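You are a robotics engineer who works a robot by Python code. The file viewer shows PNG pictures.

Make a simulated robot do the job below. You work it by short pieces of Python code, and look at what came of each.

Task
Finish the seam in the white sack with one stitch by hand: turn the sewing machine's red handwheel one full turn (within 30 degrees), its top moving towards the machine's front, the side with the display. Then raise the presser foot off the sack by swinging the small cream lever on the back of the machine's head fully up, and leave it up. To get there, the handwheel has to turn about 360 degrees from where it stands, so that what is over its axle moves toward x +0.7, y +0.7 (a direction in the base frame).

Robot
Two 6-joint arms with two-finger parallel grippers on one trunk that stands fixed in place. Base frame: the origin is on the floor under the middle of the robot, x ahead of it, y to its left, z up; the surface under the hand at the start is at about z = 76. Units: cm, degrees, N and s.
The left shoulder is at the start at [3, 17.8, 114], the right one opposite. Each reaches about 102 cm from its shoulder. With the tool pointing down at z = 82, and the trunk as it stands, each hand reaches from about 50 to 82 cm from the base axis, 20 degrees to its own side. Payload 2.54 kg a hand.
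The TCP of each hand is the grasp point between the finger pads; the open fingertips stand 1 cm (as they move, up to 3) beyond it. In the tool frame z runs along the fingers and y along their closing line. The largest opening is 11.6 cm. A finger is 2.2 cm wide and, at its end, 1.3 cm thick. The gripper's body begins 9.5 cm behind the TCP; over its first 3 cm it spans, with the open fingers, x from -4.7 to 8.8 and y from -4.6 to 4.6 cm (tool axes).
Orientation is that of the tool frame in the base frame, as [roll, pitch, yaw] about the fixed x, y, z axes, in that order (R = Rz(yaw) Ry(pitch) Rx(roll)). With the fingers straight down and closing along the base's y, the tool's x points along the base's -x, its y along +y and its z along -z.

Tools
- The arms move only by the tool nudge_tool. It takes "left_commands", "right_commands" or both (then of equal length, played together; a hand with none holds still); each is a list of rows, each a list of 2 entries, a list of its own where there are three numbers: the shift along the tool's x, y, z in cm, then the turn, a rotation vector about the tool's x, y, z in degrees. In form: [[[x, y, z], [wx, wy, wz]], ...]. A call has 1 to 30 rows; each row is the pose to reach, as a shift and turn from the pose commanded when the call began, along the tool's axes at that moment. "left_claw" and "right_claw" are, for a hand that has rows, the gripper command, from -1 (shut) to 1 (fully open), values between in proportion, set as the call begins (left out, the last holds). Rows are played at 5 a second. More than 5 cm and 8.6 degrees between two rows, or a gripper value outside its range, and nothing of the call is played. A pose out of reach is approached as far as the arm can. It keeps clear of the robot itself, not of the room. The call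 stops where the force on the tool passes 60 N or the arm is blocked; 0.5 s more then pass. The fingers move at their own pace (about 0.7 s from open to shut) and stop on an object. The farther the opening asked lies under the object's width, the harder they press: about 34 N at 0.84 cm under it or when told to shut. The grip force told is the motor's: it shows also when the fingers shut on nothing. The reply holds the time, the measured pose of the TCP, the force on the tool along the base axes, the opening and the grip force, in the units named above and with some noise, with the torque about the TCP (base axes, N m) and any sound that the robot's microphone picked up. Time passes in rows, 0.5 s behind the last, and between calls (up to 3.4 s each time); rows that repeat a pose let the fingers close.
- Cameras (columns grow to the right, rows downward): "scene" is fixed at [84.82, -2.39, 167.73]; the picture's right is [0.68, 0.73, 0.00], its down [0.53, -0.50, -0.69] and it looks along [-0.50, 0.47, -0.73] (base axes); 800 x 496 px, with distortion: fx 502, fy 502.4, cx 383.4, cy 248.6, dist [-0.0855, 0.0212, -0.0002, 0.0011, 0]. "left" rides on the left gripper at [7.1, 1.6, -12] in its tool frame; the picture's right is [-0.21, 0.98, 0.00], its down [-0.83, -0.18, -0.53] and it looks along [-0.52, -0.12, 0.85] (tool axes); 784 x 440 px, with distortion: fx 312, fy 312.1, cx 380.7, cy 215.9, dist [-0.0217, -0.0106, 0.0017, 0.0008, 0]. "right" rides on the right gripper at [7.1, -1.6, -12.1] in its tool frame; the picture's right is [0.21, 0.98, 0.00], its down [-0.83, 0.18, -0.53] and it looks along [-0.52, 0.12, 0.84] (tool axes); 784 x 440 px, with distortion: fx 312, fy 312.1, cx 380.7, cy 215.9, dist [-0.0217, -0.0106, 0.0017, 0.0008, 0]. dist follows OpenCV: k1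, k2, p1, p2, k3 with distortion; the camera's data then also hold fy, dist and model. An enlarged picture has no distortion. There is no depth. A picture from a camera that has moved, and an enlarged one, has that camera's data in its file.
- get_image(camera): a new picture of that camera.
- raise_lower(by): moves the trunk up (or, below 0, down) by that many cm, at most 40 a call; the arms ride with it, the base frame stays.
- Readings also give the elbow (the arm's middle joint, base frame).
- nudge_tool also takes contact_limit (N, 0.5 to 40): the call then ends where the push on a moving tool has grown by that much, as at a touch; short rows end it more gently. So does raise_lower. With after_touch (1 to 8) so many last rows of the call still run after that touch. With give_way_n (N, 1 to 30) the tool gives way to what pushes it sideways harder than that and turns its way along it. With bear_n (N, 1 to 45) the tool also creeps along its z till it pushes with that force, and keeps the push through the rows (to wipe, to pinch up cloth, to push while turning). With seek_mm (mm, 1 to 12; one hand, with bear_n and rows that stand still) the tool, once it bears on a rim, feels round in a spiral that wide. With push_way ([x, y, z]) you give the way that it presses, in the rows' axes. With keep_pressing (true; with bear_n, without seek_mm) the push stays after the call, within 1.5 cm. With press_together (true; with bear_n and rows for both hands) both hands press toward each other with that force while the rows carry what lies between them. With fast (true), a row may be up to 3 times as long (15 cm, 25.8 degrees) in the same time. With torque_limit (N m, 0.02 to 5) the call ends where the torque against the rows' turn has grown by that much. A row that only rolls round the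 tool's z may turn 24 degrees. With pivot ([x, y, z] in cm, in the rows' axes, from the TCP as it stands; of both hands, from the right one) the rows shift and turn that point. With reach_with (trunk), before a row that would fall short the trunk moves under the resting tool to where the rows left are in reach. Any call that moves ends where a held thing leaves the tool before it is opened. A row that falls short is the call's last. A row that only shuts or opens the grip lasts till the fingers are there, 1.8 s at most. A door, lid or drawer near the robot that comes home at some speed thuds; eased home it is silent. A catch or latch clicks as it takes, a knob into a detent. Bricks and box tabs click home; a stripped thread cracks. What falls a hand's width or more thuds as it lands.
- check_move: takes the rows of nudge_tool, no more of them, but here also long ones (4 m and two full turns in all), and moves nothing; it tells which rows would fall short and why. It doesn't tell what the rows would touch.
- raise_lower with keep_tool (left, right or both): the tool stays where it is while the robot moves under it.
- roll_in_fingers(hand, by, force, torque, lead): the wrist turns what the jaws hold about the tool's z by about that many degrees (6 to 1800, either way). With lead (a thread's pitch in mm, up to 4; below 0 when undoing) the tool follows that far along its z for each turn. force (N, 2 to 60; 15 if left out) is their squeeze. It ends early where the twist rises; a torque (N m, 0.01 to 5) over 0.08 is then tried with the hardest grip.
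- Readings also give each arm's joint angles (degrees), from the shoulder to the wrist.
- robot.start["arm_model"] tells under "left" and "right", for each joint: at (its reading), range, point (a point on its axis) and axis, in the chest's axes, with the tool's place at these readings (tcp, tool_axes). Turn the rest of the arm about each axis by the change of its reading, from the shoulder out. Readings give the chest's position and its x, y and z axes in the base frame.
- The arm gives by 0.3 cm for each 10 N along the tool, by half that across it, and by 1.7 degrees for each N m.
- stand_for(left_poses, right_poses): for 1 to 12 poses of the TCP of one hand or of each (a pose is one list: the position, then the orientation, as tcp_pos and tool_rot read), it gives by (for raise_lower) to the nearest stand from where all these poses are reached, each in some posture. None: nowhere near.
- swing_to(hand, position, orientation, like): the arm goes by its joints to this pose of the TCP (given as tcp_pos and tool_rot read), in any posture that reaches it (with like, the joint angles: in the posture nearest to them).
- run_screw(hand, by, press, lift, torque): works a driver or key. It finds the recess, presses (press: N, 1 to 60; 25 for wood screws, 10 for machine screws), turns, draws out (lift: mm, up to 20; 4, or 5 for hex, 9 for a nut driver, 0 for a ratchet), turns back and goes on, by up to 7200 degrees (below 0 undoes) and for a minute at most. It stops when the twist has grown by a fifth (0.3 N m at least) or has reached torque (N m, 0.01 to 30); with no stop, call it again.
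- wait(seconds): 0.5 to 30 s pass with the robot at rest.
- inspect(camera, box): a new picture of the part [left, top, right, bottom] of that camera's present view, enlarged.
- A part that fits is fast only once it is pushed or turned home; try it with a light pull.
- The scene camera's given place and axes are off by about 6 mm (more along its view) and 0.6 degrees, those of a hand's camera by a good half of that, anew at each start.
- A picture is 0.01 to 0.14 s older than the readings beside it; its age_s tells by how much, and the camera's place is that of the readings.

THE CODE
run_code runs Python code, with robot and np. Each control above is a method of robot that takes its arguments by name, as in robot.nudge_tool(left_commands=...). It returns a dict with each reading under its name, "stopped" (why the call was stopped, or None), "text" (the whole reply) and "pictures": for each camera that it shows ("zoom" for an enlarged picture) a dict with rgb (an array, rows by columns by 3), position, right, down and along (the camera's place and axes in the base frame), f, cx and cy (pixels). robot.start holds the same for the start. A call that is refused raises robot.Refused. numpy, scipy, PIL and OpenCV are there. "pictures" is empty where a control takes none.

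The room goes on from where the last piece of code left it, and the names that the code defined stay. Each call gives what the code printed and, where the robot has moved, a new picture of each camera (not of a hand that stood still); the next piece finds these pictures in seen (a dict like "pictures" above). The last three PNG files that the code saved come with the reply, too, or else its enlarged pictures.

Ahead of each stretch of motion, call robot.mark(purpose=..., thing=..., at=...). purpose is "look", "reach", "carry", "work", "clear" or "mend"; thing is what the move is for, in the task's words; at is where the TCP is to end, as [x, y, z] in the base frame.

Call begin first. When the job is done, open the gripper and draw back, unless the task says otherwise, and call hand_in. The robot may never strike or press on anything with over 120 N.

Request:
begin()

```text
The code runs in /workdir/runs/start0.
time_s: 0.0
left_tcp_pos: [14.79, 53.19, 124.52]
left_tool_rot: [-180.0, 0.0, -180.0]
left_contact_force: [-0.6, 0.4, 0.6]
left_torque: [0.02, 0.01, 0.01]
left_width: 11.62
left_finger_force: 0.2
left_joint angles: [71.8, -9.0, 0.0, 89.7, 0.0, 90.0, -71.8]
left_elbow: [0.96, 12.23, 148.74]
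right_tcp_pos: [55.08, 2.38, 107.59]
right_tool_rot: [-179.8, -0.1, -180.0]
right_contact_force: [0.0, -0.3, 0.4]
right_torque: [-0.02, -0.01, 0.0]
right_width: 11.6
right_finger_force: 0.1
right_joint angles: [-21.1, 26.6, 0.0, 114.2, 0.0, 89.9, 21.1]
right_elbow: [17.76, -12.25, 145.61]
trunk travel left (down, up): [-18.8, 35.2]
chest position: [0.14, 0.07, 113.9]
chest axes: [[1.0, 0.0, -0.0019], [0.0, 1.0, -0.0013], [0.0019, 0.0013, 1.0]]
at 0 s; pictures: scene, right, left
```

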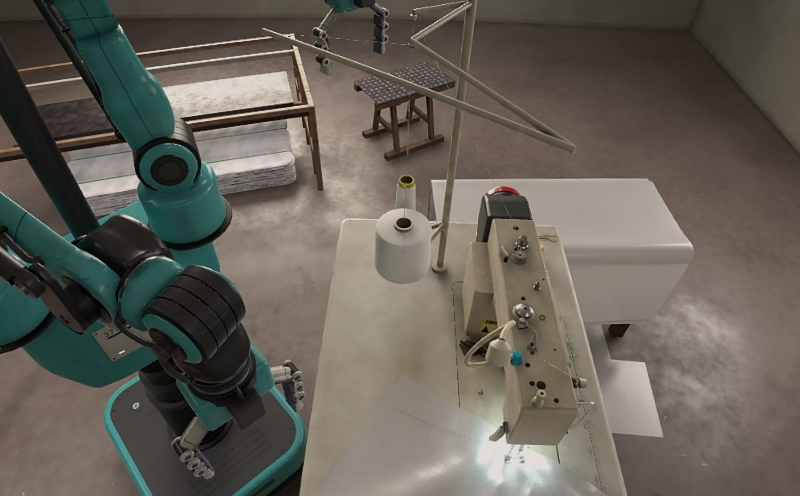

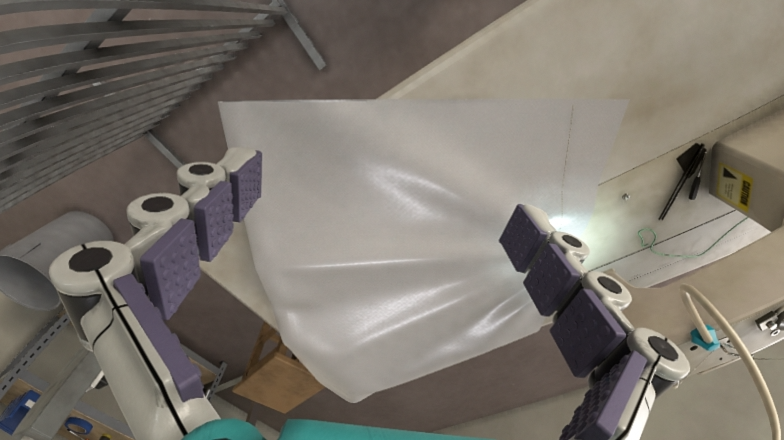

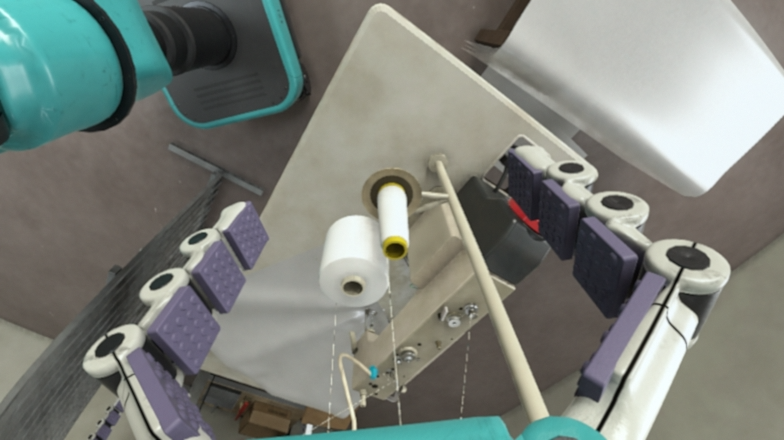

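```python
import json
s=robot.start
print(s.keys())
print(s['arm_model'])
for k,v in s['pictures'].items():
    print(k,{a:b for a,b in v.items() if a!='rgb'})
z1=robot.inspect(camera='scene',box=[450,160,580,260])
z2=robot.inspect(camera='scene',box=[450,370,610,480])
z3=robot.inspect(camera='left',box=[440,130,600,300])
print(z1['text'])
```

```text
dict_keys(['stopped', 'text', 'time_s', 'left_tcp_pos', 'left_tool_rot', 'left_contact_force', 'left_torque', 'left_width', 'left_finger_force', 'left_joint angles', 'left_elbow', 'right_tcp_pos', 'right_tool_rot', 'right_contact_force', 'right_torque', 'right_width', 'right_finger_force', 'right_joint angles', 'right_elbow', 'trunk travel left (down, up)', 'chest position', 'chest axes', 'pictures', 'arm_model'])
{'left': {'at': [71.8, -9.02, 0.0, 89.67, 0.04, 89.96, -71.79], 'range': [[-129.0, 129.0], [-52.0, 84.0], [0.0, 0.0], [28.0, 167.0], [-164.0, 164.0], [-115.0, 115.0], [-172.0, 172.0]], 'point': [[2.81, 17.69, -16.22], [2.78, 17.67, 0.16], [2.24, 16.08, 10.63], [0.98, 12.36, 35.07], [11.18, 43.37, 35.32], [14.3, 52.87, 35.34], [14.32, 52.88, 28.84]], 'axis': [[-0.0019, -0.0013, 1.0], [0.0, 0.0, 0.0], [0.0, 0.0, 0.0], [0.0, 0.0, 0.0], [-0.3124, -0.95, -0.0018], [-0.95, 0.3124, -0.0021], [-0.0028, -0.0017, 1.0]], 'slides': [False, False, False, False, False, False, False], 'tcp': [14.37, 52.91, 10.84], 'tool_axes': [[-1.0, -0.0001, -0.0028], [-0.0001, 1.0, 0.0017], [0.0028, 0.0017, -1.0]]}, 'right': {'at': [-21.12, 26.59, 0.0, 114.18, -0.01, 89.94, 21.12], 'range': [[-129.0, 129.0], [-52.0, 84.0], [0.0, 0.0], [28.0, 167.0], [-164.0, 164.0], [-115.0, 115.0], [-172.0, 172.0]], 'point': [[2.81, -17.94, -16.26], [2.78, -17.96, 0.11], [7.19, -16.26, 9.61], [17.48, -12.29, 31.77], [45.28, -1.54, 18.47], [54.61, 2.06, 18.49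], [54.63, 2.07, 11.99]], 'axis': [[0.0019, 0.0013, -1.0], [0.0, 0.0, 0.0], [0.0, 0.0, 0.0], [0.0, 0.0, 0.0], [0.9328, 0.3604, 0.0022], [-0.3604, 0.9328, 0.0003], [0.0029, 0.0015, -1.0]], 'slides': [False, False, False, False, False, False, False], 'tcp': [54.68, 2.1, -6.01], 'tool_axes': [[-1.0, 0.0, -0.0029], [0.0, 1.0, 0.0015], [0.0029, 0.0015, -1.0]]}}
scene {'position': array([ 84.82,  -2.39, 167.73]), 'right': array([0.6815, 0.7318, 0.    ]), 'down': array([ 0.5324, -0.4958, -0.6861]), 'along': array([-0.5021,  0.4676, -0.7275]), 'f': 502.0, 'cx': 383.4, 'cy': 248.6, 'fy': 502.4, 'dist': array([-0.0855,  0.0212, -0.0002,  0.0011,  0.    ]), 'model': 'radial', 'age_s': 0.047}
right {'position': array([ 48.19,   0.77, 119.56]), 'right': array([-2.154e-01,  9.765e-01,  4.000e-04]), 'down': array([0.8258, 0.182 , 0.5337]), 'along': array([ 0.5211,  0.1153, -0.8456]), 'f': 312.0, 'cx': 380.7, 'cy': 215.9, 'fy': 312.1, 'dist': array([-0.0217, -0.0106,  0.0017,  0.0008,  0.    ]), 'model': 'radial', 'age_s': 0.035}
left {'position': array([  7.78,  54.66, 136.51]), 'right': array([0.2148, 0.9766, 0.    ]), 'down': array([ 0.8266, -0.1819,  0.5325]), 'along': array([ 0.5201, -0.1144, -0.8464]), 'f': 312.0, 'cx': 380.7, 'cy': 215.9, 'fy': 312.1, 'dist': array([-0.0217, -0.0106,  0.0017,  0.0008,  0.    ]), 'model': 'radial', 'age_s': 0.054}
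4.93 times; it has an f, cx and cy of its own
at 0 s; pictures: 002_zoom.png, 003_zoom.png, 004_zoom.png
```

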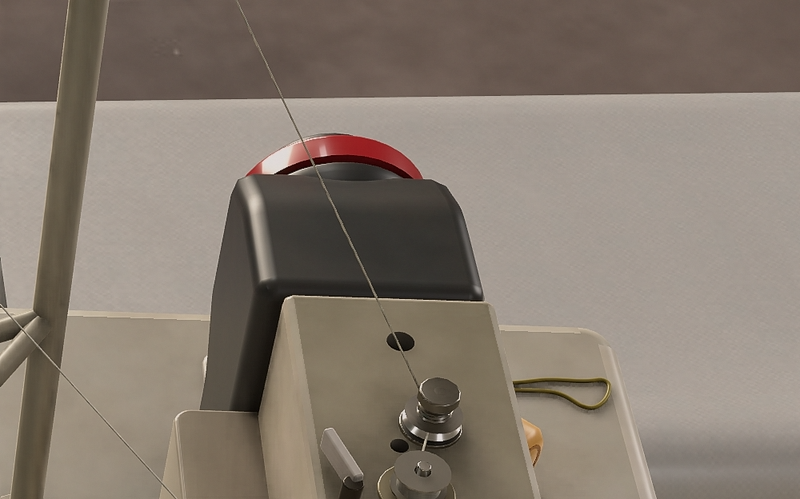

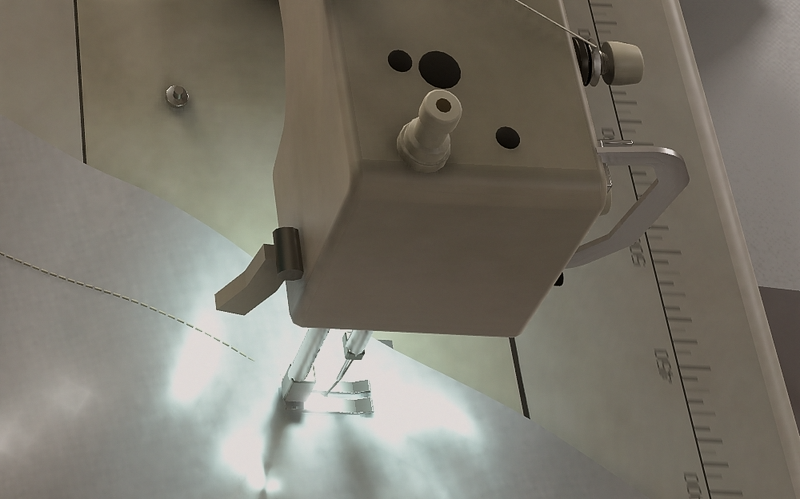

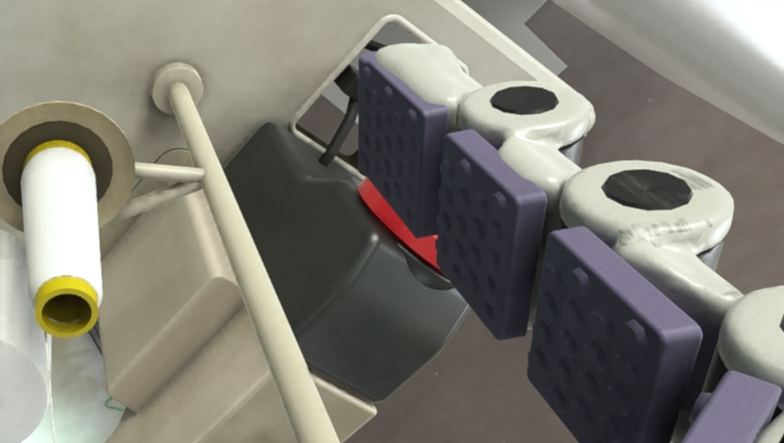

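```python
import cv2
from PIL import Image, ImageDraw
from scipy.spatial.transform import Rotation as Rot
np.set_printoptions(precision=2,suppress=True,linewidth=150)
def ray(p,u,v):
    fx=p['f'];fy=p.get('fy',fx)
    K=np.array([[fx,0,p['cx']],[0,fy,p['cy']],[0,0,1.]])
    d=p.get('dist',None)
    if d is None: x,y=(u-p['cx'])/fx,(v-p['cy'])/fy
    else: x,y=cv2.undistortPoints(np.array([[[u,v]]],float),K,np.array(d,float))[0,0]
    r=np.array(p['along'])+x*np.array(p['right'])+y*np.array(p['down'])
    return np.array(p['position'],float),r/np.linalg.norm(r)
def proj(p,X):
    X=np.atleast_2d(X)-np.array(p['position'])
    c=np.stack([X@np.array(p['right']),X@np.array(p['down']),X@np.array(p['along'])],1)
    fx=p['f'];fy=p.get('fy',fx)
    K=np.array([[fx,0,p['cx']],[0,fy,p['cy']],[0,0,1.]])
    d=p.get('dist',None)
    return cv2.projectPoints(c.reshape(-1,1,3),np.zeros(3),np.zeros(3),K,np.zeros(5) if d is None else np.array(d,float))[0][:,0]
def tri(*obs):
    A=np.zeros((3,3));b=np.zeros(3);R=[]
    for p,u,v in obs:
        o,d=ray(p,u,v);M=np.eye(3)-np.outer(d,d);A+=M;b+=M@o;R.append((o,M))
    X=np.linalg.solve(A,b)
    return X,[round(float(np.linalg.norm(M@(X-o))),2) for o,M in R]
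def onz(p,u,v,z):
    o,d=ray(p,u,v);return o+d*(z-o[2])/d[2]
def onplane(p,u,v,P,n):
    o,d=ray(p,u,v);return o+d*np.dot(np.array(P)-o,n)/np.dot(d,n)
S0,L0,R0=[s['pictures'][k] for k in('scene','left','right')]
Z1,Z2,Z3=[z['pictures']['zoom'] for z in (z1,z2,z3)]
print({a:b for a,b in Z1.items() if a!='rgb'})
print('yellow cone top',tri((S0,406,181),(L0,395,248)))
print('white cone top',tri((S0,403,224),(L0,352,287)))
print('pole base',tri((S0,439,268),(L0,437,163)))
print('table corner',tri((S0,343,219),(L0,380,4)))
print('body corner',tri((Z1,287,297),(Z3,312,375)))
print('body corner2',tri((Z1,492,303),(Z3,377,408)))
za=robot.inspect(camera='left',box=[300,270,540,440])
zb=robot.inspect(camera='scene',box=[420,190,660,400])
zc=robot.inspect(camera='scene',box=[240,0,600,230])
```

```text
{'position': array([ 84.82,  -2.39, 167.73]), 'right': array([0.68, 0.73, 0.  ]), 'down': array([ 0.53, -0.5 , -0.69]), 'along': array([-0.5 ,  0.47, -0.73]), 'f': 2472.4, 'cx': -255.4, 'cy': 442.3, 'age_s': 0.047}
yellow cone top (array([ 31.94,  51.85, 106.12]), [0.75, 0.75])
white cone top (array([ 38.8 ,  44.34, 104.44]), [0.75, 0.75])
pole base (array([35.23, 61.26, 76.07]), [0.71, 0.71])
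table corner (array([ 5.66, 55.64, 75.82]), [0.7, 0.7])
body corner (array([46.01, 64.44, 98.23]), [0.28, 0.28])
body corner2 (array([51.58, 69.7 , 97.54]), [0.69, 0.69])
at 0 s; pictures: 005_zoom.png, 006_zoom.png, 007_zoom.png
```

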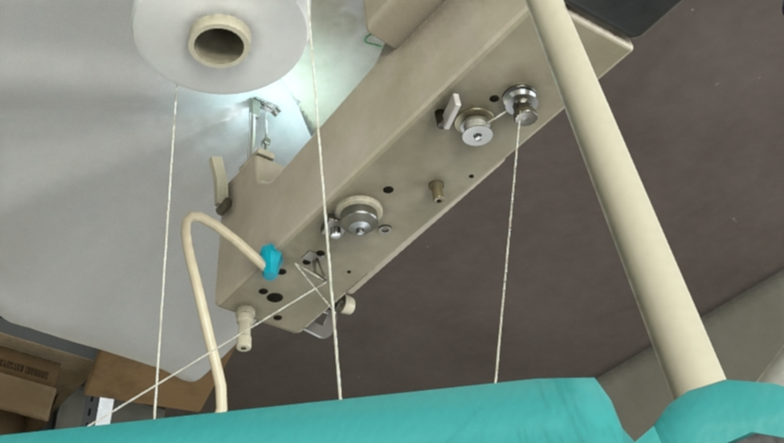

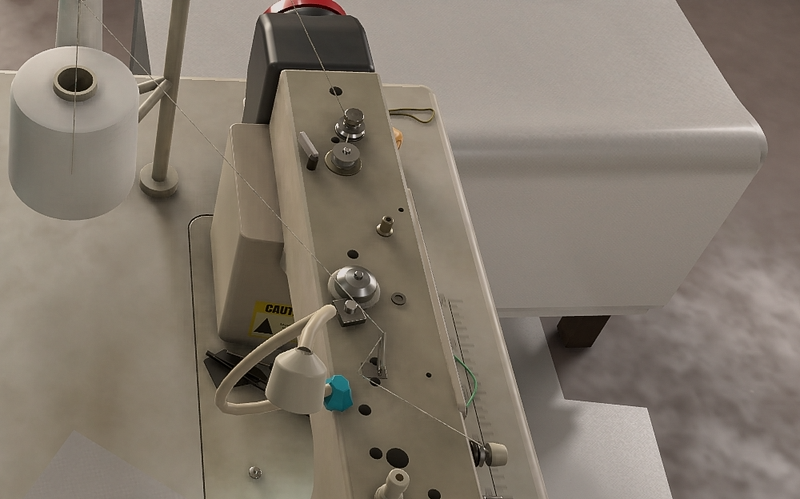

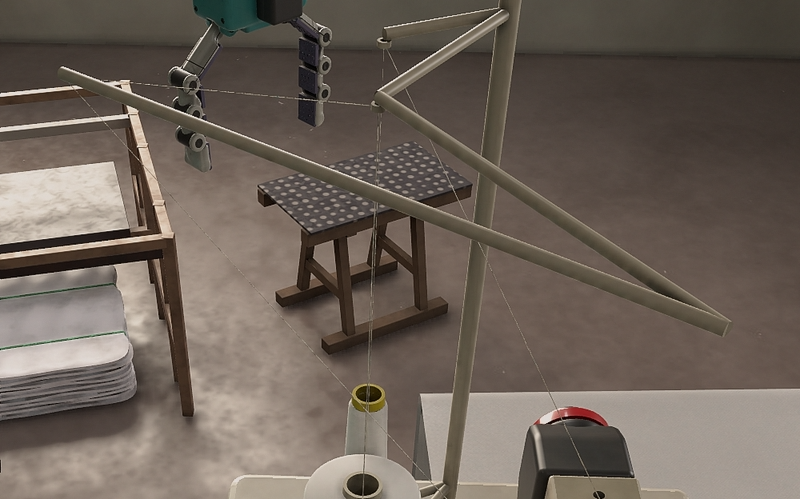

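```python
ZA,ZB,ZC=[z['pictures']['zoom'] for z in (za,zb,zc)]
for n,a,b in [('knob',(ZB,355,114),(ZA,526,117)),('winder',(ZB,347,149),(ZA,478,136)),('hole1',(ZB,352,254),(ZA,388,189.5)),('hole2',(ZB,401,210),(ZA,471,176)),('ring',(ZB,398,298),(ZA,385,229)),('hole3',(ZB,429,375),(ZA,348.5,271.5)),('bighole',(Z2,440,69),(ZA,275,297.5)),('h4',(Z2,400,61),(ZA,263,291.5)),('h5',(Z2,508,137.5),(ZA,277.5,317.5)),('press',(Z2,443.5,104),(ZA,245,348)),('levertip',(Z2,228,304),(ZA,216,158)),('leverhub',(Z2,288,252),(ZA,224,206))]:
    print(n,tri(a,b))
ZD=robot.inspect(camera='right',box=[560,120,784,246])['pictures']['zoom']
ZE=robot.inspect(camera='right',box=[560,260,784,386])['pictures']['zoom']
ZF=robot.inspect(camera='scene',box=[130,340,360,490])['pictures']['zoom']
```

```text
knob (array([ 54.28,  61.62, 100.1 ]), [0.7, 0.7])
winder (array([56.01, 58.27, 99.75]), [0.71, 0.71])
hole1 (array([62.18, 50.99, 98.56]), [0.63, 0.63])
hole2 (array([62.18, 57.38, 98.4 ]), [0.64, 0.64])
ring (array([66.9 , 50.01, 98.72]), [0.63, 0.63])
hole3 (array([72.06, 46.13, 98.76]), [0.65, 0.65])
bighole (array([74.21, 39.31, 98.92]), [0.62, 0.62])
h4 (array([73.07, 38.53, 98.93]), [0.62, 0.62])
h5 (array([77.28, 38.83, 98.97]), [0.62, 0.62])
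press (array([ 75.51,  36.44, 102.09]), [0.57, 0.57])
levertip (array([72.28, 33.46, 85.17]), [0.58, 0.58])
leverhub (array([73.29, 34.42, 90.04]), [0.64, 0.64])
at 0 s; pictures: 008_zoom.png, 009_zoom.png, 010_zoom.png
```

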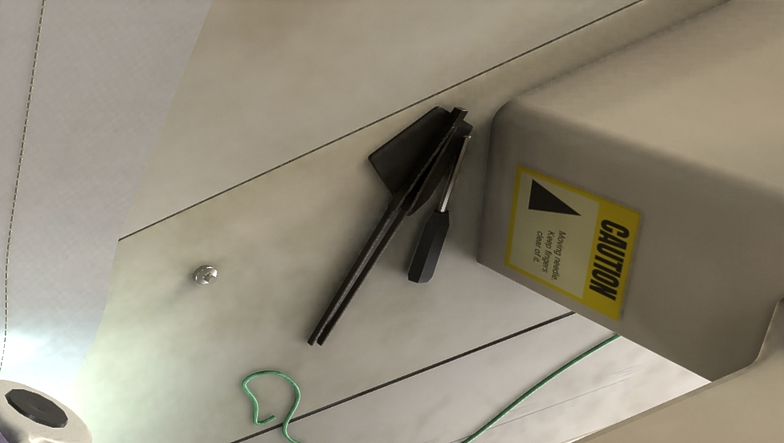

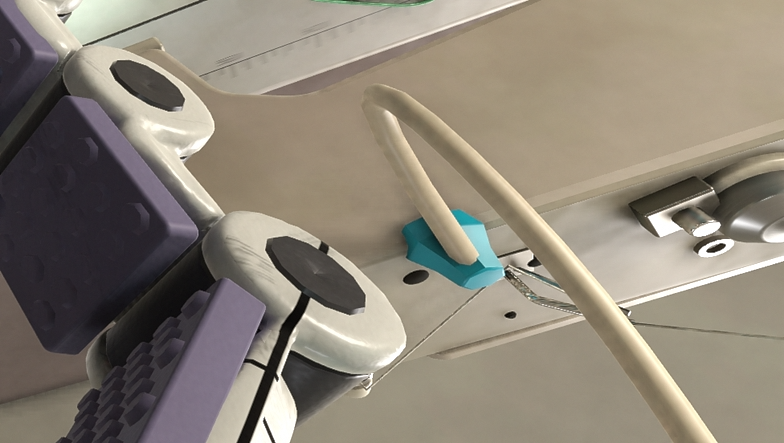

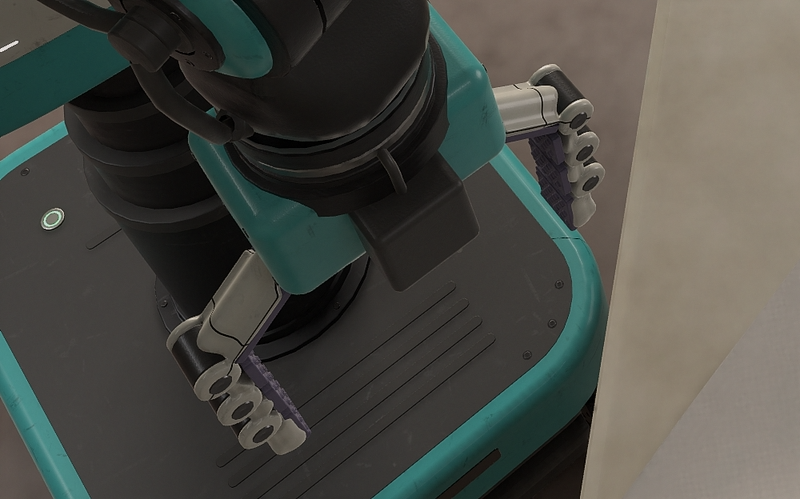

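```python
PL1=robot.inspect(camera='left',box=[40,190,330,380])['pictures']['zoom']
PL2=robot.inspect(camera='left',box=[480,130,760,300])['pictures']['zoom']
PR1=robot.inspect(camera='right',box=[30,130,310,300])['pictures']['zoom']
PR2=robot.inspect(camera='right',box=[460,190,750,380])['pictures']['zoom']
PS=robot.inspect(camera='scene',box=[280,0,430,90])['pictures']['zoom']
ims=[p['rgb'] for p in (PL1,PL2,PR1,PR2)]
print([i.shape for i in ims])
M=Image.new('RGB',(1600,1100))
for i,im in enumerate(ims): M.paste(Image.fromarray(im),((i%2)*800,(i//2)*550))
M.save('m.png');Image.fromarray(PS['rgb']).save('ps.png')
```

```text
[(443, 784, 3), (443, 784, 3), (443, 784, 3), (443, 784, 3)]
at 0 s; pictures: m.png, ps.png
```

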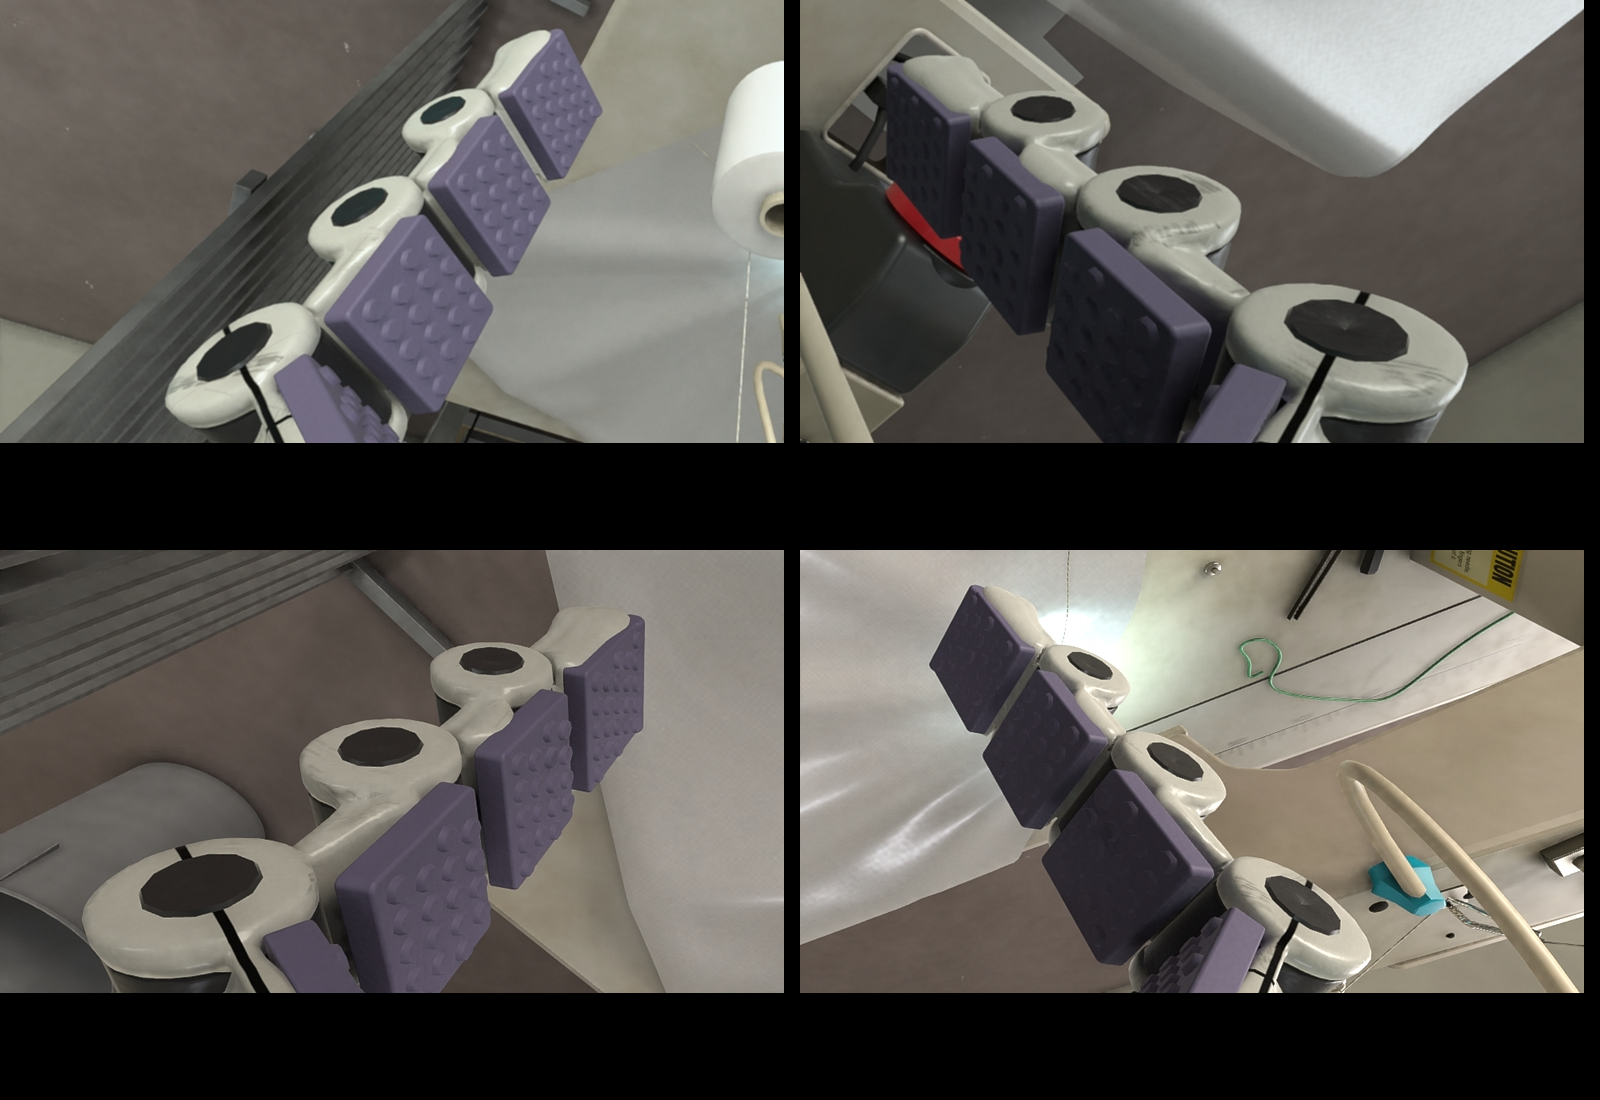

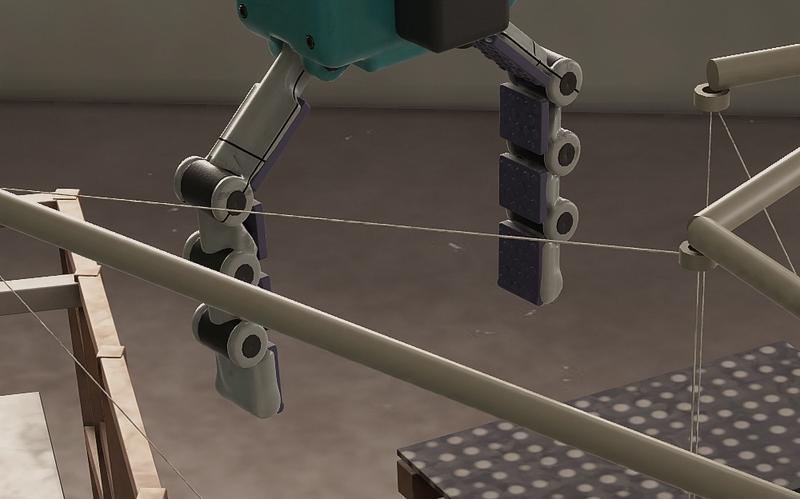

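```python
from scipy.optimize import least_squares
def RM(rpy): return Rot.from_euler('xyz',rpy,degrees=True).as_matrix()
def corr(p,c):
    # c: shift (cam axes, cm), rotvec (cam axes, deg)
    A=np.stack([p['right'],p['down'],p['along']],1)
    B=A@Rot.from_rotvec(np.radians(c[3:])).as_matrix()
    q=dict(p);q['position']=np.array(p['position'])+A@c[:3];q['right'],q['down'],q['along']=B.T
    return q
feat={
'ycone':[('s',ZC,368,393),('l',Z3,66,309)],
'wcone':[('s',ZB,75,79),('l',ZA,218,43)],
'knob':[('s',ZB,355,114),('l',ZA,526,117)],
'winder':[('s',ZB,347,149),('l',ZA,478,136)],
'hole1':[('s',ZB,352.5,254),('l',ZA,388,189.5)],
'hole2':[('s',ZB,401,210),('l',ZA,471,176)],
'ring':[('s',ZB,398.5,298),('l',ZA,385,229),('r',ZE,714,247)],
'hole3':[('s',ZB,429,375),('l',ZA,348.5,271.5),('r',ZE,511,315)],
'hole6':[('s',ZB,365,409),('l',ZA,282,272),('r',ZE,416,277)],
'bighole':[('s',Z2,440,69),('l',ZA,275,297.5)],
'h4':[('s',Z2,400,61),('l',ZA,263,291.5)],
'h5':[('s',Z2,508,137.5),('l',ZA,277.5,317.5)],
'press':[('s',Z2,443.5,104),('l',ZA,245,348)],
'screw':[('s',Z2,177,95),('r',ZD,205,275)],
'sack':[('s',ZB,75,431),('r',R0,628,99.5)],
'label':[('s',ZB,256,301),('r',ZD,519,166)],
}
names=list(feat)
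# pins: (hand, cam, pic, sx, sy, idx, u, v)
pins=[('l','l',PL1,1,-1,0,235,352),('l','l',PL1,1,-1,1,359,207),('l','l',PL1,1,-1,2,442,110),
('l','l',PL2,1,1,0,546,330),('l','l',PL2,1,1,1,359,194),('l','l',PL2,1,1,2,243,109),
('r','r',PR1,1,-1,0,201,335),('r','r',PR1,1,-1,1,381,197),('r','r',PR1,1,-1,2,492,111),
('r','r',PR2,1,1,0,503,355),('r','r',PR2,1,1,1,376,212),('r','r',PR2,1,1,2,290,116),
('l','s',PS,-1,-1,0,236,202),('l','s',PS,-1,-1,2,251,347),('l','s',PS,-1,1,0,568,83),('l','s',PS,-1,1,1,566,154),('l','s',PS,-1,1,2,565,222),
('r','s',ZF,-1,-1,0,219,385),('r','s',ZF,-1,-1,1,241,411),('r','s',ZF,-1,-1,2,263,435),('r','s',ZF,-1,1,0,579,121),('r','s',ZF,-1,1,1,585,152),('r','s',ZF,-1,1,2,591,184)]
T0={'l':(np.array(s['left_tcp_pos']),RM(s['left_tool_rot'])),'r':(np.array(s['right_tcp_pos']),RM(s['right_tool_rot']))}
def res(x):
    C={'s':x[0:6],'l':x[6:12],'r':x[12:18]};g=x[18:25];P=x[25:].reshape(-1,3);r=[]
    r+=list(C['s']/[.4,.4,.8,.4,.4,.4]);r+=list(C['l']/.25);r+=list(C['r']/.25)
    for n,X in zip(names,P):
        for c,p,u,v in feat[n]:
            r+=list((proj(corr(p,C[c]),X)[0]-[u,v])/(1.5))
    for h,c,p,sx,sy,i,u,v in pins:
        X=T0[h][0]+T0[h][1]@np.array([sx*g[0],sy*g[1+i],g[4+i]])
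        r+=list((proj(corr(p,C[c]),X)[0]-[u,v])/3.)
    top=[P[names.index(n)][2] for n in('hole1','hole2','hole3','hole6','bighole','h4','h5')]
    r+=list((np.array(top)-np.mean(top))/.05)
    r.append((g[0]-1.15)/.1)
    return np.array(r)
x0=np.concatenate([np.zeros(18),[1.1,7,7,7,-6,-4,-1.5]]+[tri(*[(p,u,v) for c,p,u,v in feat[n]])[0] for n in names])
o=least_squares(res,x0);x=o.x
C={'s':x[0:6],'l':x[6:12],'r':x[12:18]};print(C,x[18:25],o.cost)
for n,X in zip(names,x[25:].reshape(-1,3)):print(n,X)
print(o.fun)
```

```text
{'s': array([-0.5 , -0.3 ,  0.22, -0.26, -0.28, -0.86]), 'l': array([-0.02,  0.22,  0.2 ,  0.14,  0.77, -0.21]), 'r': array([-0.45,  0.18,  0.13,  0.84,  0.32, -0.11])} [ 1.1   7.21  7.18  7.13 -6.81 -4.37 -1.92] 168.8010501940545
ycone [ 31.43  51.74 106.47]
wcone [ 38.37  44.5  104.53]
knob [ 53.48  61.75 100.33]
winder [55.25 58.47 99.93]
hole1 [61.53 51.35 98.73]
hole2 [61.37 57.65 98.71]
ring [66.14 50.53 98.85]
hole3 [71.36 46.78 98.75]
hole6 [70.1  41.33 98.75]
bighole [73.73 39.95 98.76]
h4 [72.6  39.15 98.76]
h5 [76.82 39.54 98.76]
press [ 75.04  37.06 101.92]
screw [62.56 44.35 75.46]
sack [49.13 35.72 74.74]
label [53.21 55.63 76.18]
[-1.25 -0.76  0.28 -0.65 -0.71 -2.16 -0.08  0.87  0.81  0.56  3.1  -0.84 -1.8   0.71  0.5   3.35  1.26 -0.44  0.05 -0.02 -0.02 -0.01  0.05 -0.01
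 -0.03 -0.02 -0.26  0.19  0.23  0.12 -0.37  0.25  0.33  0.18 -0.01 -0.6  -0.23  0.66 -0.19 -0.89 -0.19  1.07 -0.6  -1.31  0.44  0.17 -0.49  0.2
 -0.65 -1.06  0.76 -0.2  -0.64  0.31 -0.07 -0.36  0.07 -0.64 -0.23  0.24  0.    0.1   0.11 -0.37  0.02  0.11  0.08 -0.42 -0.12  0.22  0.48 -0.45
  0.19 -0.1  -0.47 -0.23  0.48 -4.61 -4.3   0.66  0.12 -1.85 -2.37  0.47  1.49 14.35  4.81 -1.57 -0.2   0.23 -0.05  0.04  0.12 -0.07 -0.12 -0.31
  0.   -0.   -0.19  0.37  0.34  0.44 -0.08  0.12 -0.23  0.3   0.75 -0.85 -0.06 -0.27 -0.47  0.1  -0.42 -0.17 -0.76  0.13  0.34 -0.71  0.49 -0.44
  0.27  0.12  0.49  0.26  0.17  0.12 -0.5   0.1  -0.32  0.46 -0.14  0.7  -0.12  0.12 -0.41 -0.62  0.16  0.16  0.19  0.21  0.3  -0.52]
at 0 s; pictures: none, as the robot has not moved
```

```python
feat.pop('label');names=list(feat)
x0=np.concatenate([np.zeros(18),[1.1,7,7,7,-6,-4,-1.5]]+[tri(*[(p,u,v) for c,p,u,v in feat[n]])[0] for n in names])
o=least_squares(res,x0,loss='soft_l1');x=o.x
C={'s':x[0:6],'l':x[6:12],'r':x[12:18]};print(C,x[18:25],o.cost)
for n,X in zip(names,x[25:].reshape(-1,3)):print(n,X)
print(np.abs(o.fun).max())
cs=lambda p:corr(p,C['s']);cl=lambda p:corr(p,C['l']);cr=lambda p:corr(p,C['r'])
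zt=x[25:].reshape(-1,3)[names.index('hole1')][2]
for n,(p,u,v) in dict(c1=(Z1,287,297),c2=(Z1,492,303),c3=(Z2,357,163),c4=(Z2,600,170)).items(): print(n,onz(cs(p),u,v,zt))
for n,(p,u,v) in dict(l1=(Z2,75,0),l2=(Z2,85,162),l3=(ZB,189,235),l4=(ZB,205,498),r1=(Z2,589,0),r2=(Z2,719,498),r3=(ZB,445,300)).items(): print(n,onz(cs(p),u,v,75.8))
print(onz(cr(ZD),120,239,75.8),onz(cr(ZD),640,1,75.8))
print('pole base',tri((cs(ZB),159,175),(cl(Z3),178,88)))
print('table corner',tri((cs(S0),343,219),(cl(L0),380,4)))
print('levertip',tri((cs(Z2),228,304),(cl(ZA),216,158)),'hub',tri((cs(Z2),288,252),(cl(ZA),224,206)))
W1=robot.inspect(camera='scene',box=[470,175,540,219])['pictures']['zoom']
W2=robot.inspect(camera='left',box=[470,185,590,255])['pictures']['zoom']
LV1=robot.inspect(camera='left',box=[330,305,420,365])['pictures']['zoom']
```

```text
{'s': array([-0.2 ,  0.18,  0.32,  0.1 , -0.55, -0.63]), 'l': array([ 0.05,  0.22,  0.09, -0.03,  0.44, -0.09]), 'r': array([-0.32,  0.1 ,  0.  ,  0.12, -0.17, -0.26])} [ 1.17  7.19  7.14  7.09 -6.94 -4.53 -2.11] 9.881793816022466
ycone [ 31.41  51.58 106.66]
wcone [ 38.36  44.31 104.72]
knob [ 53.45  61.43 100.55]
winder [ 55.22  58.15 100.15]
hole1 [61.47 51.   99.03]
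hole2 [61.31 57.29 99.02]
ring [66.22 50.1  99.03]
hole3 [71.36 46.31 99.05]
hole6 [70.11 40.91 99.06]
bighole [73.63 39.57 99.07]
h4 [72.51 38.78 99.07]
h5 [76.7  39.15 99.07]
press [ 74.96  36.67 102.24]
screw [62.66 43.44 76.49]
sack [49.42 34.97 75.95]
1.7432036122137773
c1 [45.35 62.58 99.03]
c2 [51.1  68.43 99.03]
c3 [73.8  34.63 99.03]
c4 [79.44 40.5  99.03]
l1 [56.02 43.94 75.8 ]
l2 [61.85 38.16 75.8 ]
l3 [41.18 58.75 75.8 ]
l4 [61.21 38.82 75.8 ]
r1 [72.52 62.2  75.8 ]
r2 [88.79 46.46 75.8 ]
r3 [63.08 71.1  75.8 ]
[61.97 38.47 75.8 ] [46.1 54.4 75.8]
pole base (array([34.49, 61.26, 77.44]), [0.02, 0.02])
table corner (array([ 5.39, 55.16, 75.9 ]), [0.29, 0.29])
levertip (array([71.87, 33.72, 85.43]), [0.08, 0.08]) hub (array([72.84, 34.68, 90.27]), [0.01, 0.01])
at 0 s; pictures: 016_zoom.png, 017_zoom.png, 018_zoom.png
```

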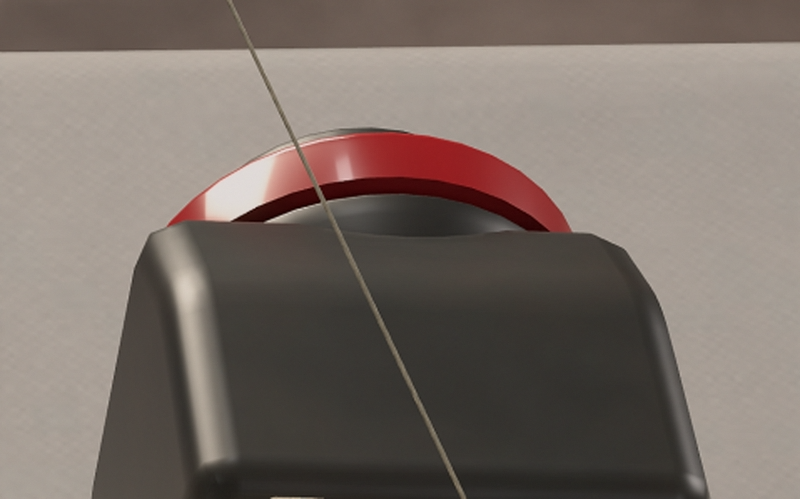

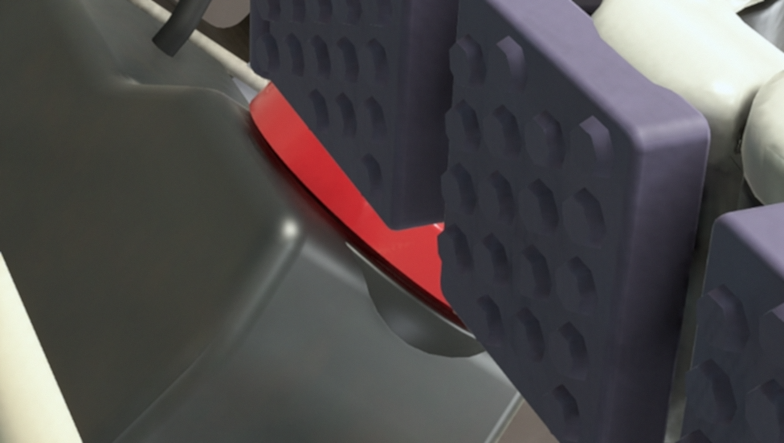

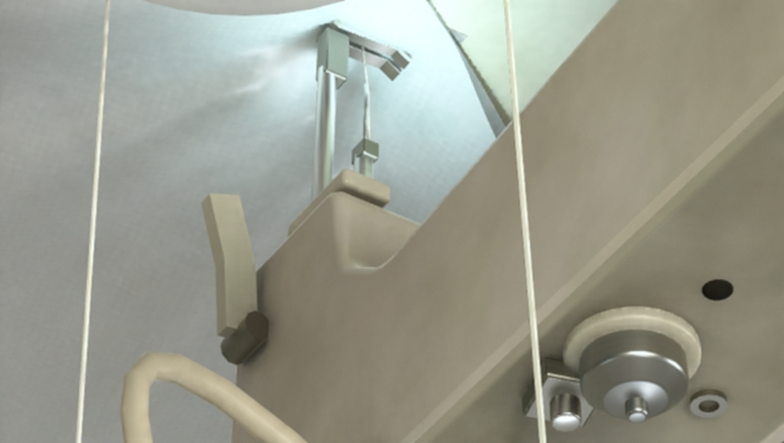

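```python
ang=np.radians(135.3);a=np.array([np.cos(ang),np.sin(ang),0]);fw=np.array([a[1],-a[0],0]);up=np.array([0,0,1.])
O=np.array([48.22,65.5,0])
def mc(X): X=np.array(X)-O; return np.array([X@a,X@fw,X@up])
def bc(m): return O+m[0]*a+m[1]*fw+m[2]*up
outer=[(cs(W1),u,v) for u,v in[(167,226),(200,191),(250,163),(300,144),(350,135),(400,133),(450,141),(500,163),(540,191),(571,231)]]
inner=[(cs(W1),u,v) for u,v in[(232,220),(270,202),(320,186),(380,177),(440,180),(500,198),(550,229)]]+[(cl(W2),u,v) for u,v in[(251,110),(270,147),(310,192),(360,238),(410,277),(445,300)]]
th=np.linspace(0,2*np.pi,1441)
def circ(m,r): return bc(m)+r*(np.outer(np.cos(th),up)+np.outer(np.sin(th),fw))
def dist_curve(P,q):
    A=P[:-1];B=P[1:];d=B-A;t=np.clip(((q-A)*d).sum(1)/((d*d).sum(1)+1e-12),0,1);e=A+t[:,None]*d-q;i=np.argmin((e*e).sum(1))
    return np.sign(d[i,0]*e[i,1]-d[i,1]*e[i,0])*np.linalg.norm(e[i])
def rw(x):
    r=[dist_curve(proj(p,circ(x[:3],x[3])),np.array([u,v])) for p,u,v in inner]
    r+=[dist_curve(proj(p,circ(x[:3]+[x[4],0,0],x[3])),np.array([u,v])) for p,u,v in outer]
    return r
o=least_squares(rw,[9,0,93,4,1.5]);print(o.x,o.fun,bc(o.x[:3]))
wc=bc(o.x[:3]+[o.x[4]/2,0,0]);print(wc)
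def Rw(phi):
    # tool z=-a ; phi=0: tool x up (camera on top); phi>0 top to front
    z=-a;xx=np.cos(np.radians(phi))*up+np.sin(np.radians(phi))*fw
    return np.stack([xx,np.cross(z,xx),z],1)
def rpy(R): return list(Rot.from_matrix(R).as_euler('xyz',degrees=True))
print(Rw(0))
for ph in (-180,-90,0,90):
    print(ph,robot.stand_for(left_poses=[list(wc)+rpy(Rw(ph))])['text'])
for d in (1,3,6):
    print(d,robot.stand_for(left_poses=[list(wc+d*a)+rpy(Rw(10))])['text'])
```

```text
[ 9.67 -0.44 93.76  4.69  1.26] [ -2.9   -1.95  -0.25   1.94   3.1    2.37   1.5  -28.29  -4.52  10.34  14.75   9.22  -0.42  -7.97  -1.45  -0.36   2.05   2.73   3.97   3.29  -0.83
  -2.54  -4.55] [41.04 71.99 93.76]
[40.59 72.43 93.76]
[[ 0.   -0.7   0.71]
 [ 0.   -0.71 -0.7 ]
 [ 1.    0.   -0.  ]]
solution.py:74: UserWarning: Gimbal lock detected. Setting third angle to zero since it is not possible to uniquely determine all angles.
-180 by: None
-90 by: None
0 by: None
90 by: None
1 by: None
3 by: None
6 by: None
at 0 s; pictures: scene
```

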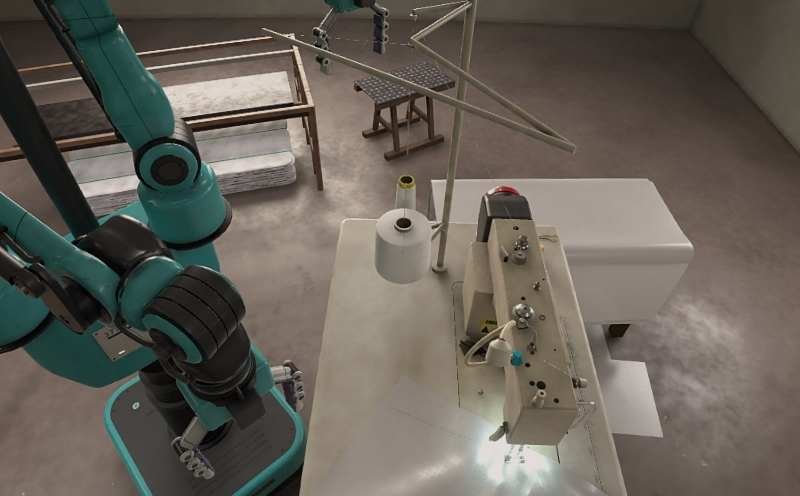

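```python
import warnings;warnings.filterwarnings('ignore')
def rw(x):
    r=[dist_curve(proj(p,circ(x[:3],x[3])),np.array([u,v])) for p,u,v in inner]
    r+=[dist_curve(proj(p,circ(x[:3]+[x[4],0,0],x[3])),np.array([u,v])) for p,u,v in outer]
    return r
o=least_squares(rw,[9,0,93,4,1.5],loss='cauchy',f_scale=2);print(o.x,o.fun)
def show(p,curves,name,sc=1):
    im=Image.fromarray(p['rgb']).resize((p['rgb'].shape[1]*sc,p['rgb'].shape[0]*sc),Image.BICUBIC);d=ImageDraw.Draw(im)
    for c,col in zip(curves,['lime','cyan','yellow','magenta','orange','white','blue']*5):
        P=(proj(p,c)+.5)*sc-.5
        if len(P)==1: d.ellipse([P[0,0]-3,P[0,1]-3,P[0,0]+3,P[0,1]+3],outline=col)
        else: d.line([tuple(q) for q in P],fill=col,width=1)
    im.save(name)
show(cs(W1),[circ(o.x[:3],o.x[3]),circ(o.x[:3]+[o.x[4],0,0],o.x[3])],'w1.png',2)
print('white box',tri((cs(S0),692,250),(cl(L0),697,195)))
SH={'l':np.array([2.92,17.74,114.06]),'r':np.array([2.92,-17.89,114.0])}
def ik(h,P,R,dz=0):
    w=np.array(P)-24.5*R[:,2]-SH[h]-[0,0,dz]
    y=np.arctan2(w[1],w[0]);rho=np.hypot(w[0],w[1])-10;D=np.hypot(rho,w[2]);L1,L2=35.36,32.64
    if D>L1+L2: return np.full(6,np.nan)
    b=np.arctan2(rho,w[2]);j1=b-np.arccos((L1*L1+D*D-L2*L2)/(2*L1*D));j3=b+np.arccos((L2*L2+D*D-L1*L1)/(2*L2*D))
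    Q=Rot.from_euler('z',-y).as_matrix()@R;z=Q[:,2]
    j5=np.arccos(z[0]);j4=np.arctan2(-z[1],-z[2])
    B=Rot.from_euler('x',-j4).as_matrix()@Rot.from_euler('y',j5-np.pi/2).as_matrix()@np.diag([-1,1,-1.])
    E=B.T@Q;j6=-np.arctan2(E[1,0],E[0,0])
    sg=1 if h=='l' else -1
    return np.degrees([sg*y,j1,j3,sg*j4,j5,sg*j6])
print(ik('l',*T0['l']),ik('r',*T0['r']))
def Rg(phi,lean): return Rw(phi)@Rot.from_euler('y',-lean,degrees=True).as_matrix()
for lean,phs in[(15,(-150,-90,-30)),(20,(-140,-90,-20)),(25,(-180,-90,0)),(30,(-180,-90,0)),(35,(-178,-90,2))]:
    for ph in phs:
        R=Rg(ph,lean);P=wc-1.2*R[:,2]
        print(lean,ph,ik('l',P,R),P-24.5*R[:,2],robot.stand_for(left_poses=[list(P)+rpy(R)])['text'])
```

```text
[10.9  -0.06 93.09  4.41  1.31] [ 0.23 -0.89 -1.07 -0.2   0.53  0.57  2.19  4.93  0.27 -0.86 -0.97 -0.15  1.17 -0.15  2.41  0.15  0.43 -0.22  0.35 -0.28 -3.23 -2.36  0.34]
white box (array([ 71.71, 141.6 ,  54.61]), [0.06, 0.06])
[ 71.49  -8.55  90.01   0.    90.   -71.49] [-21.3   27.33 114.09  -0.15  90.17  21.3 ]
15 -150 [ 75.78 104.61 121.67 104.01 112.23 -53.74] [20.61 87.53 88.  ] by: None
15 -90 [ 77.17  86.77 133.07  90.   106.87  -0.  ] [18.27 85.16 93.76] by: -10.0
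15 -30 [ 75.78  83.5  124.62  75.99 112.23  53.74] [20.61 87.53 99.52] by: -10.0
20 -140 [ 76.27  99.39 130.64 105.91 107.16 -43.43] [19.45 85.4  87.03] by: -10.0
20 -90 [ 77.65  83.57 138.    90.   102.35   0.  ] [17.25 83.17 93.76] by: -10.0
20 -20 [ 75.18  80.   123.85  69.79 111.52  61.14] [ 21.31  87.28 102.02] by: -10.0
25 -180 [nan nan nan nan nan nan] [24.04 88.81 82.9 ] by: None
25 -90 [ 77.99  80.88 142.53  90.    97.69   0.  ] [16.4  81.09 93.76] by: -10.0
25 0 [ 73.45  81.53 116.66  62.13 115.32  77.26] [ 24.04  88.81 104.62] by: None
30 -180 [nan nan nan nan nan nan] [24.77 88.09 80.91] by: None
30 -90 [ 78.18  78.57 146.78  90.    92.88   0.  ] [15.73 78.95 93.76] by: -10.0
30 0 [ 72.74  77.96 117.01  56.95 113.52  75.45] [ 24.77  88.09 106.61] by: 0.0
35 -178 [nan nan nan nan nan nan] [25.27 86.87 79.03] by: None
35 -90 [ 78.19  76.58 150.84  90.    87.89   0.  ] [15.26 76.76 93.76] by: -10.0
35 2 [ 71.72  75.63 116.06  51.65 112.49  75.61] [ 25.99  87.6  108.49] by: 0.0
at 0 s; pictures: scene, w1.png
```

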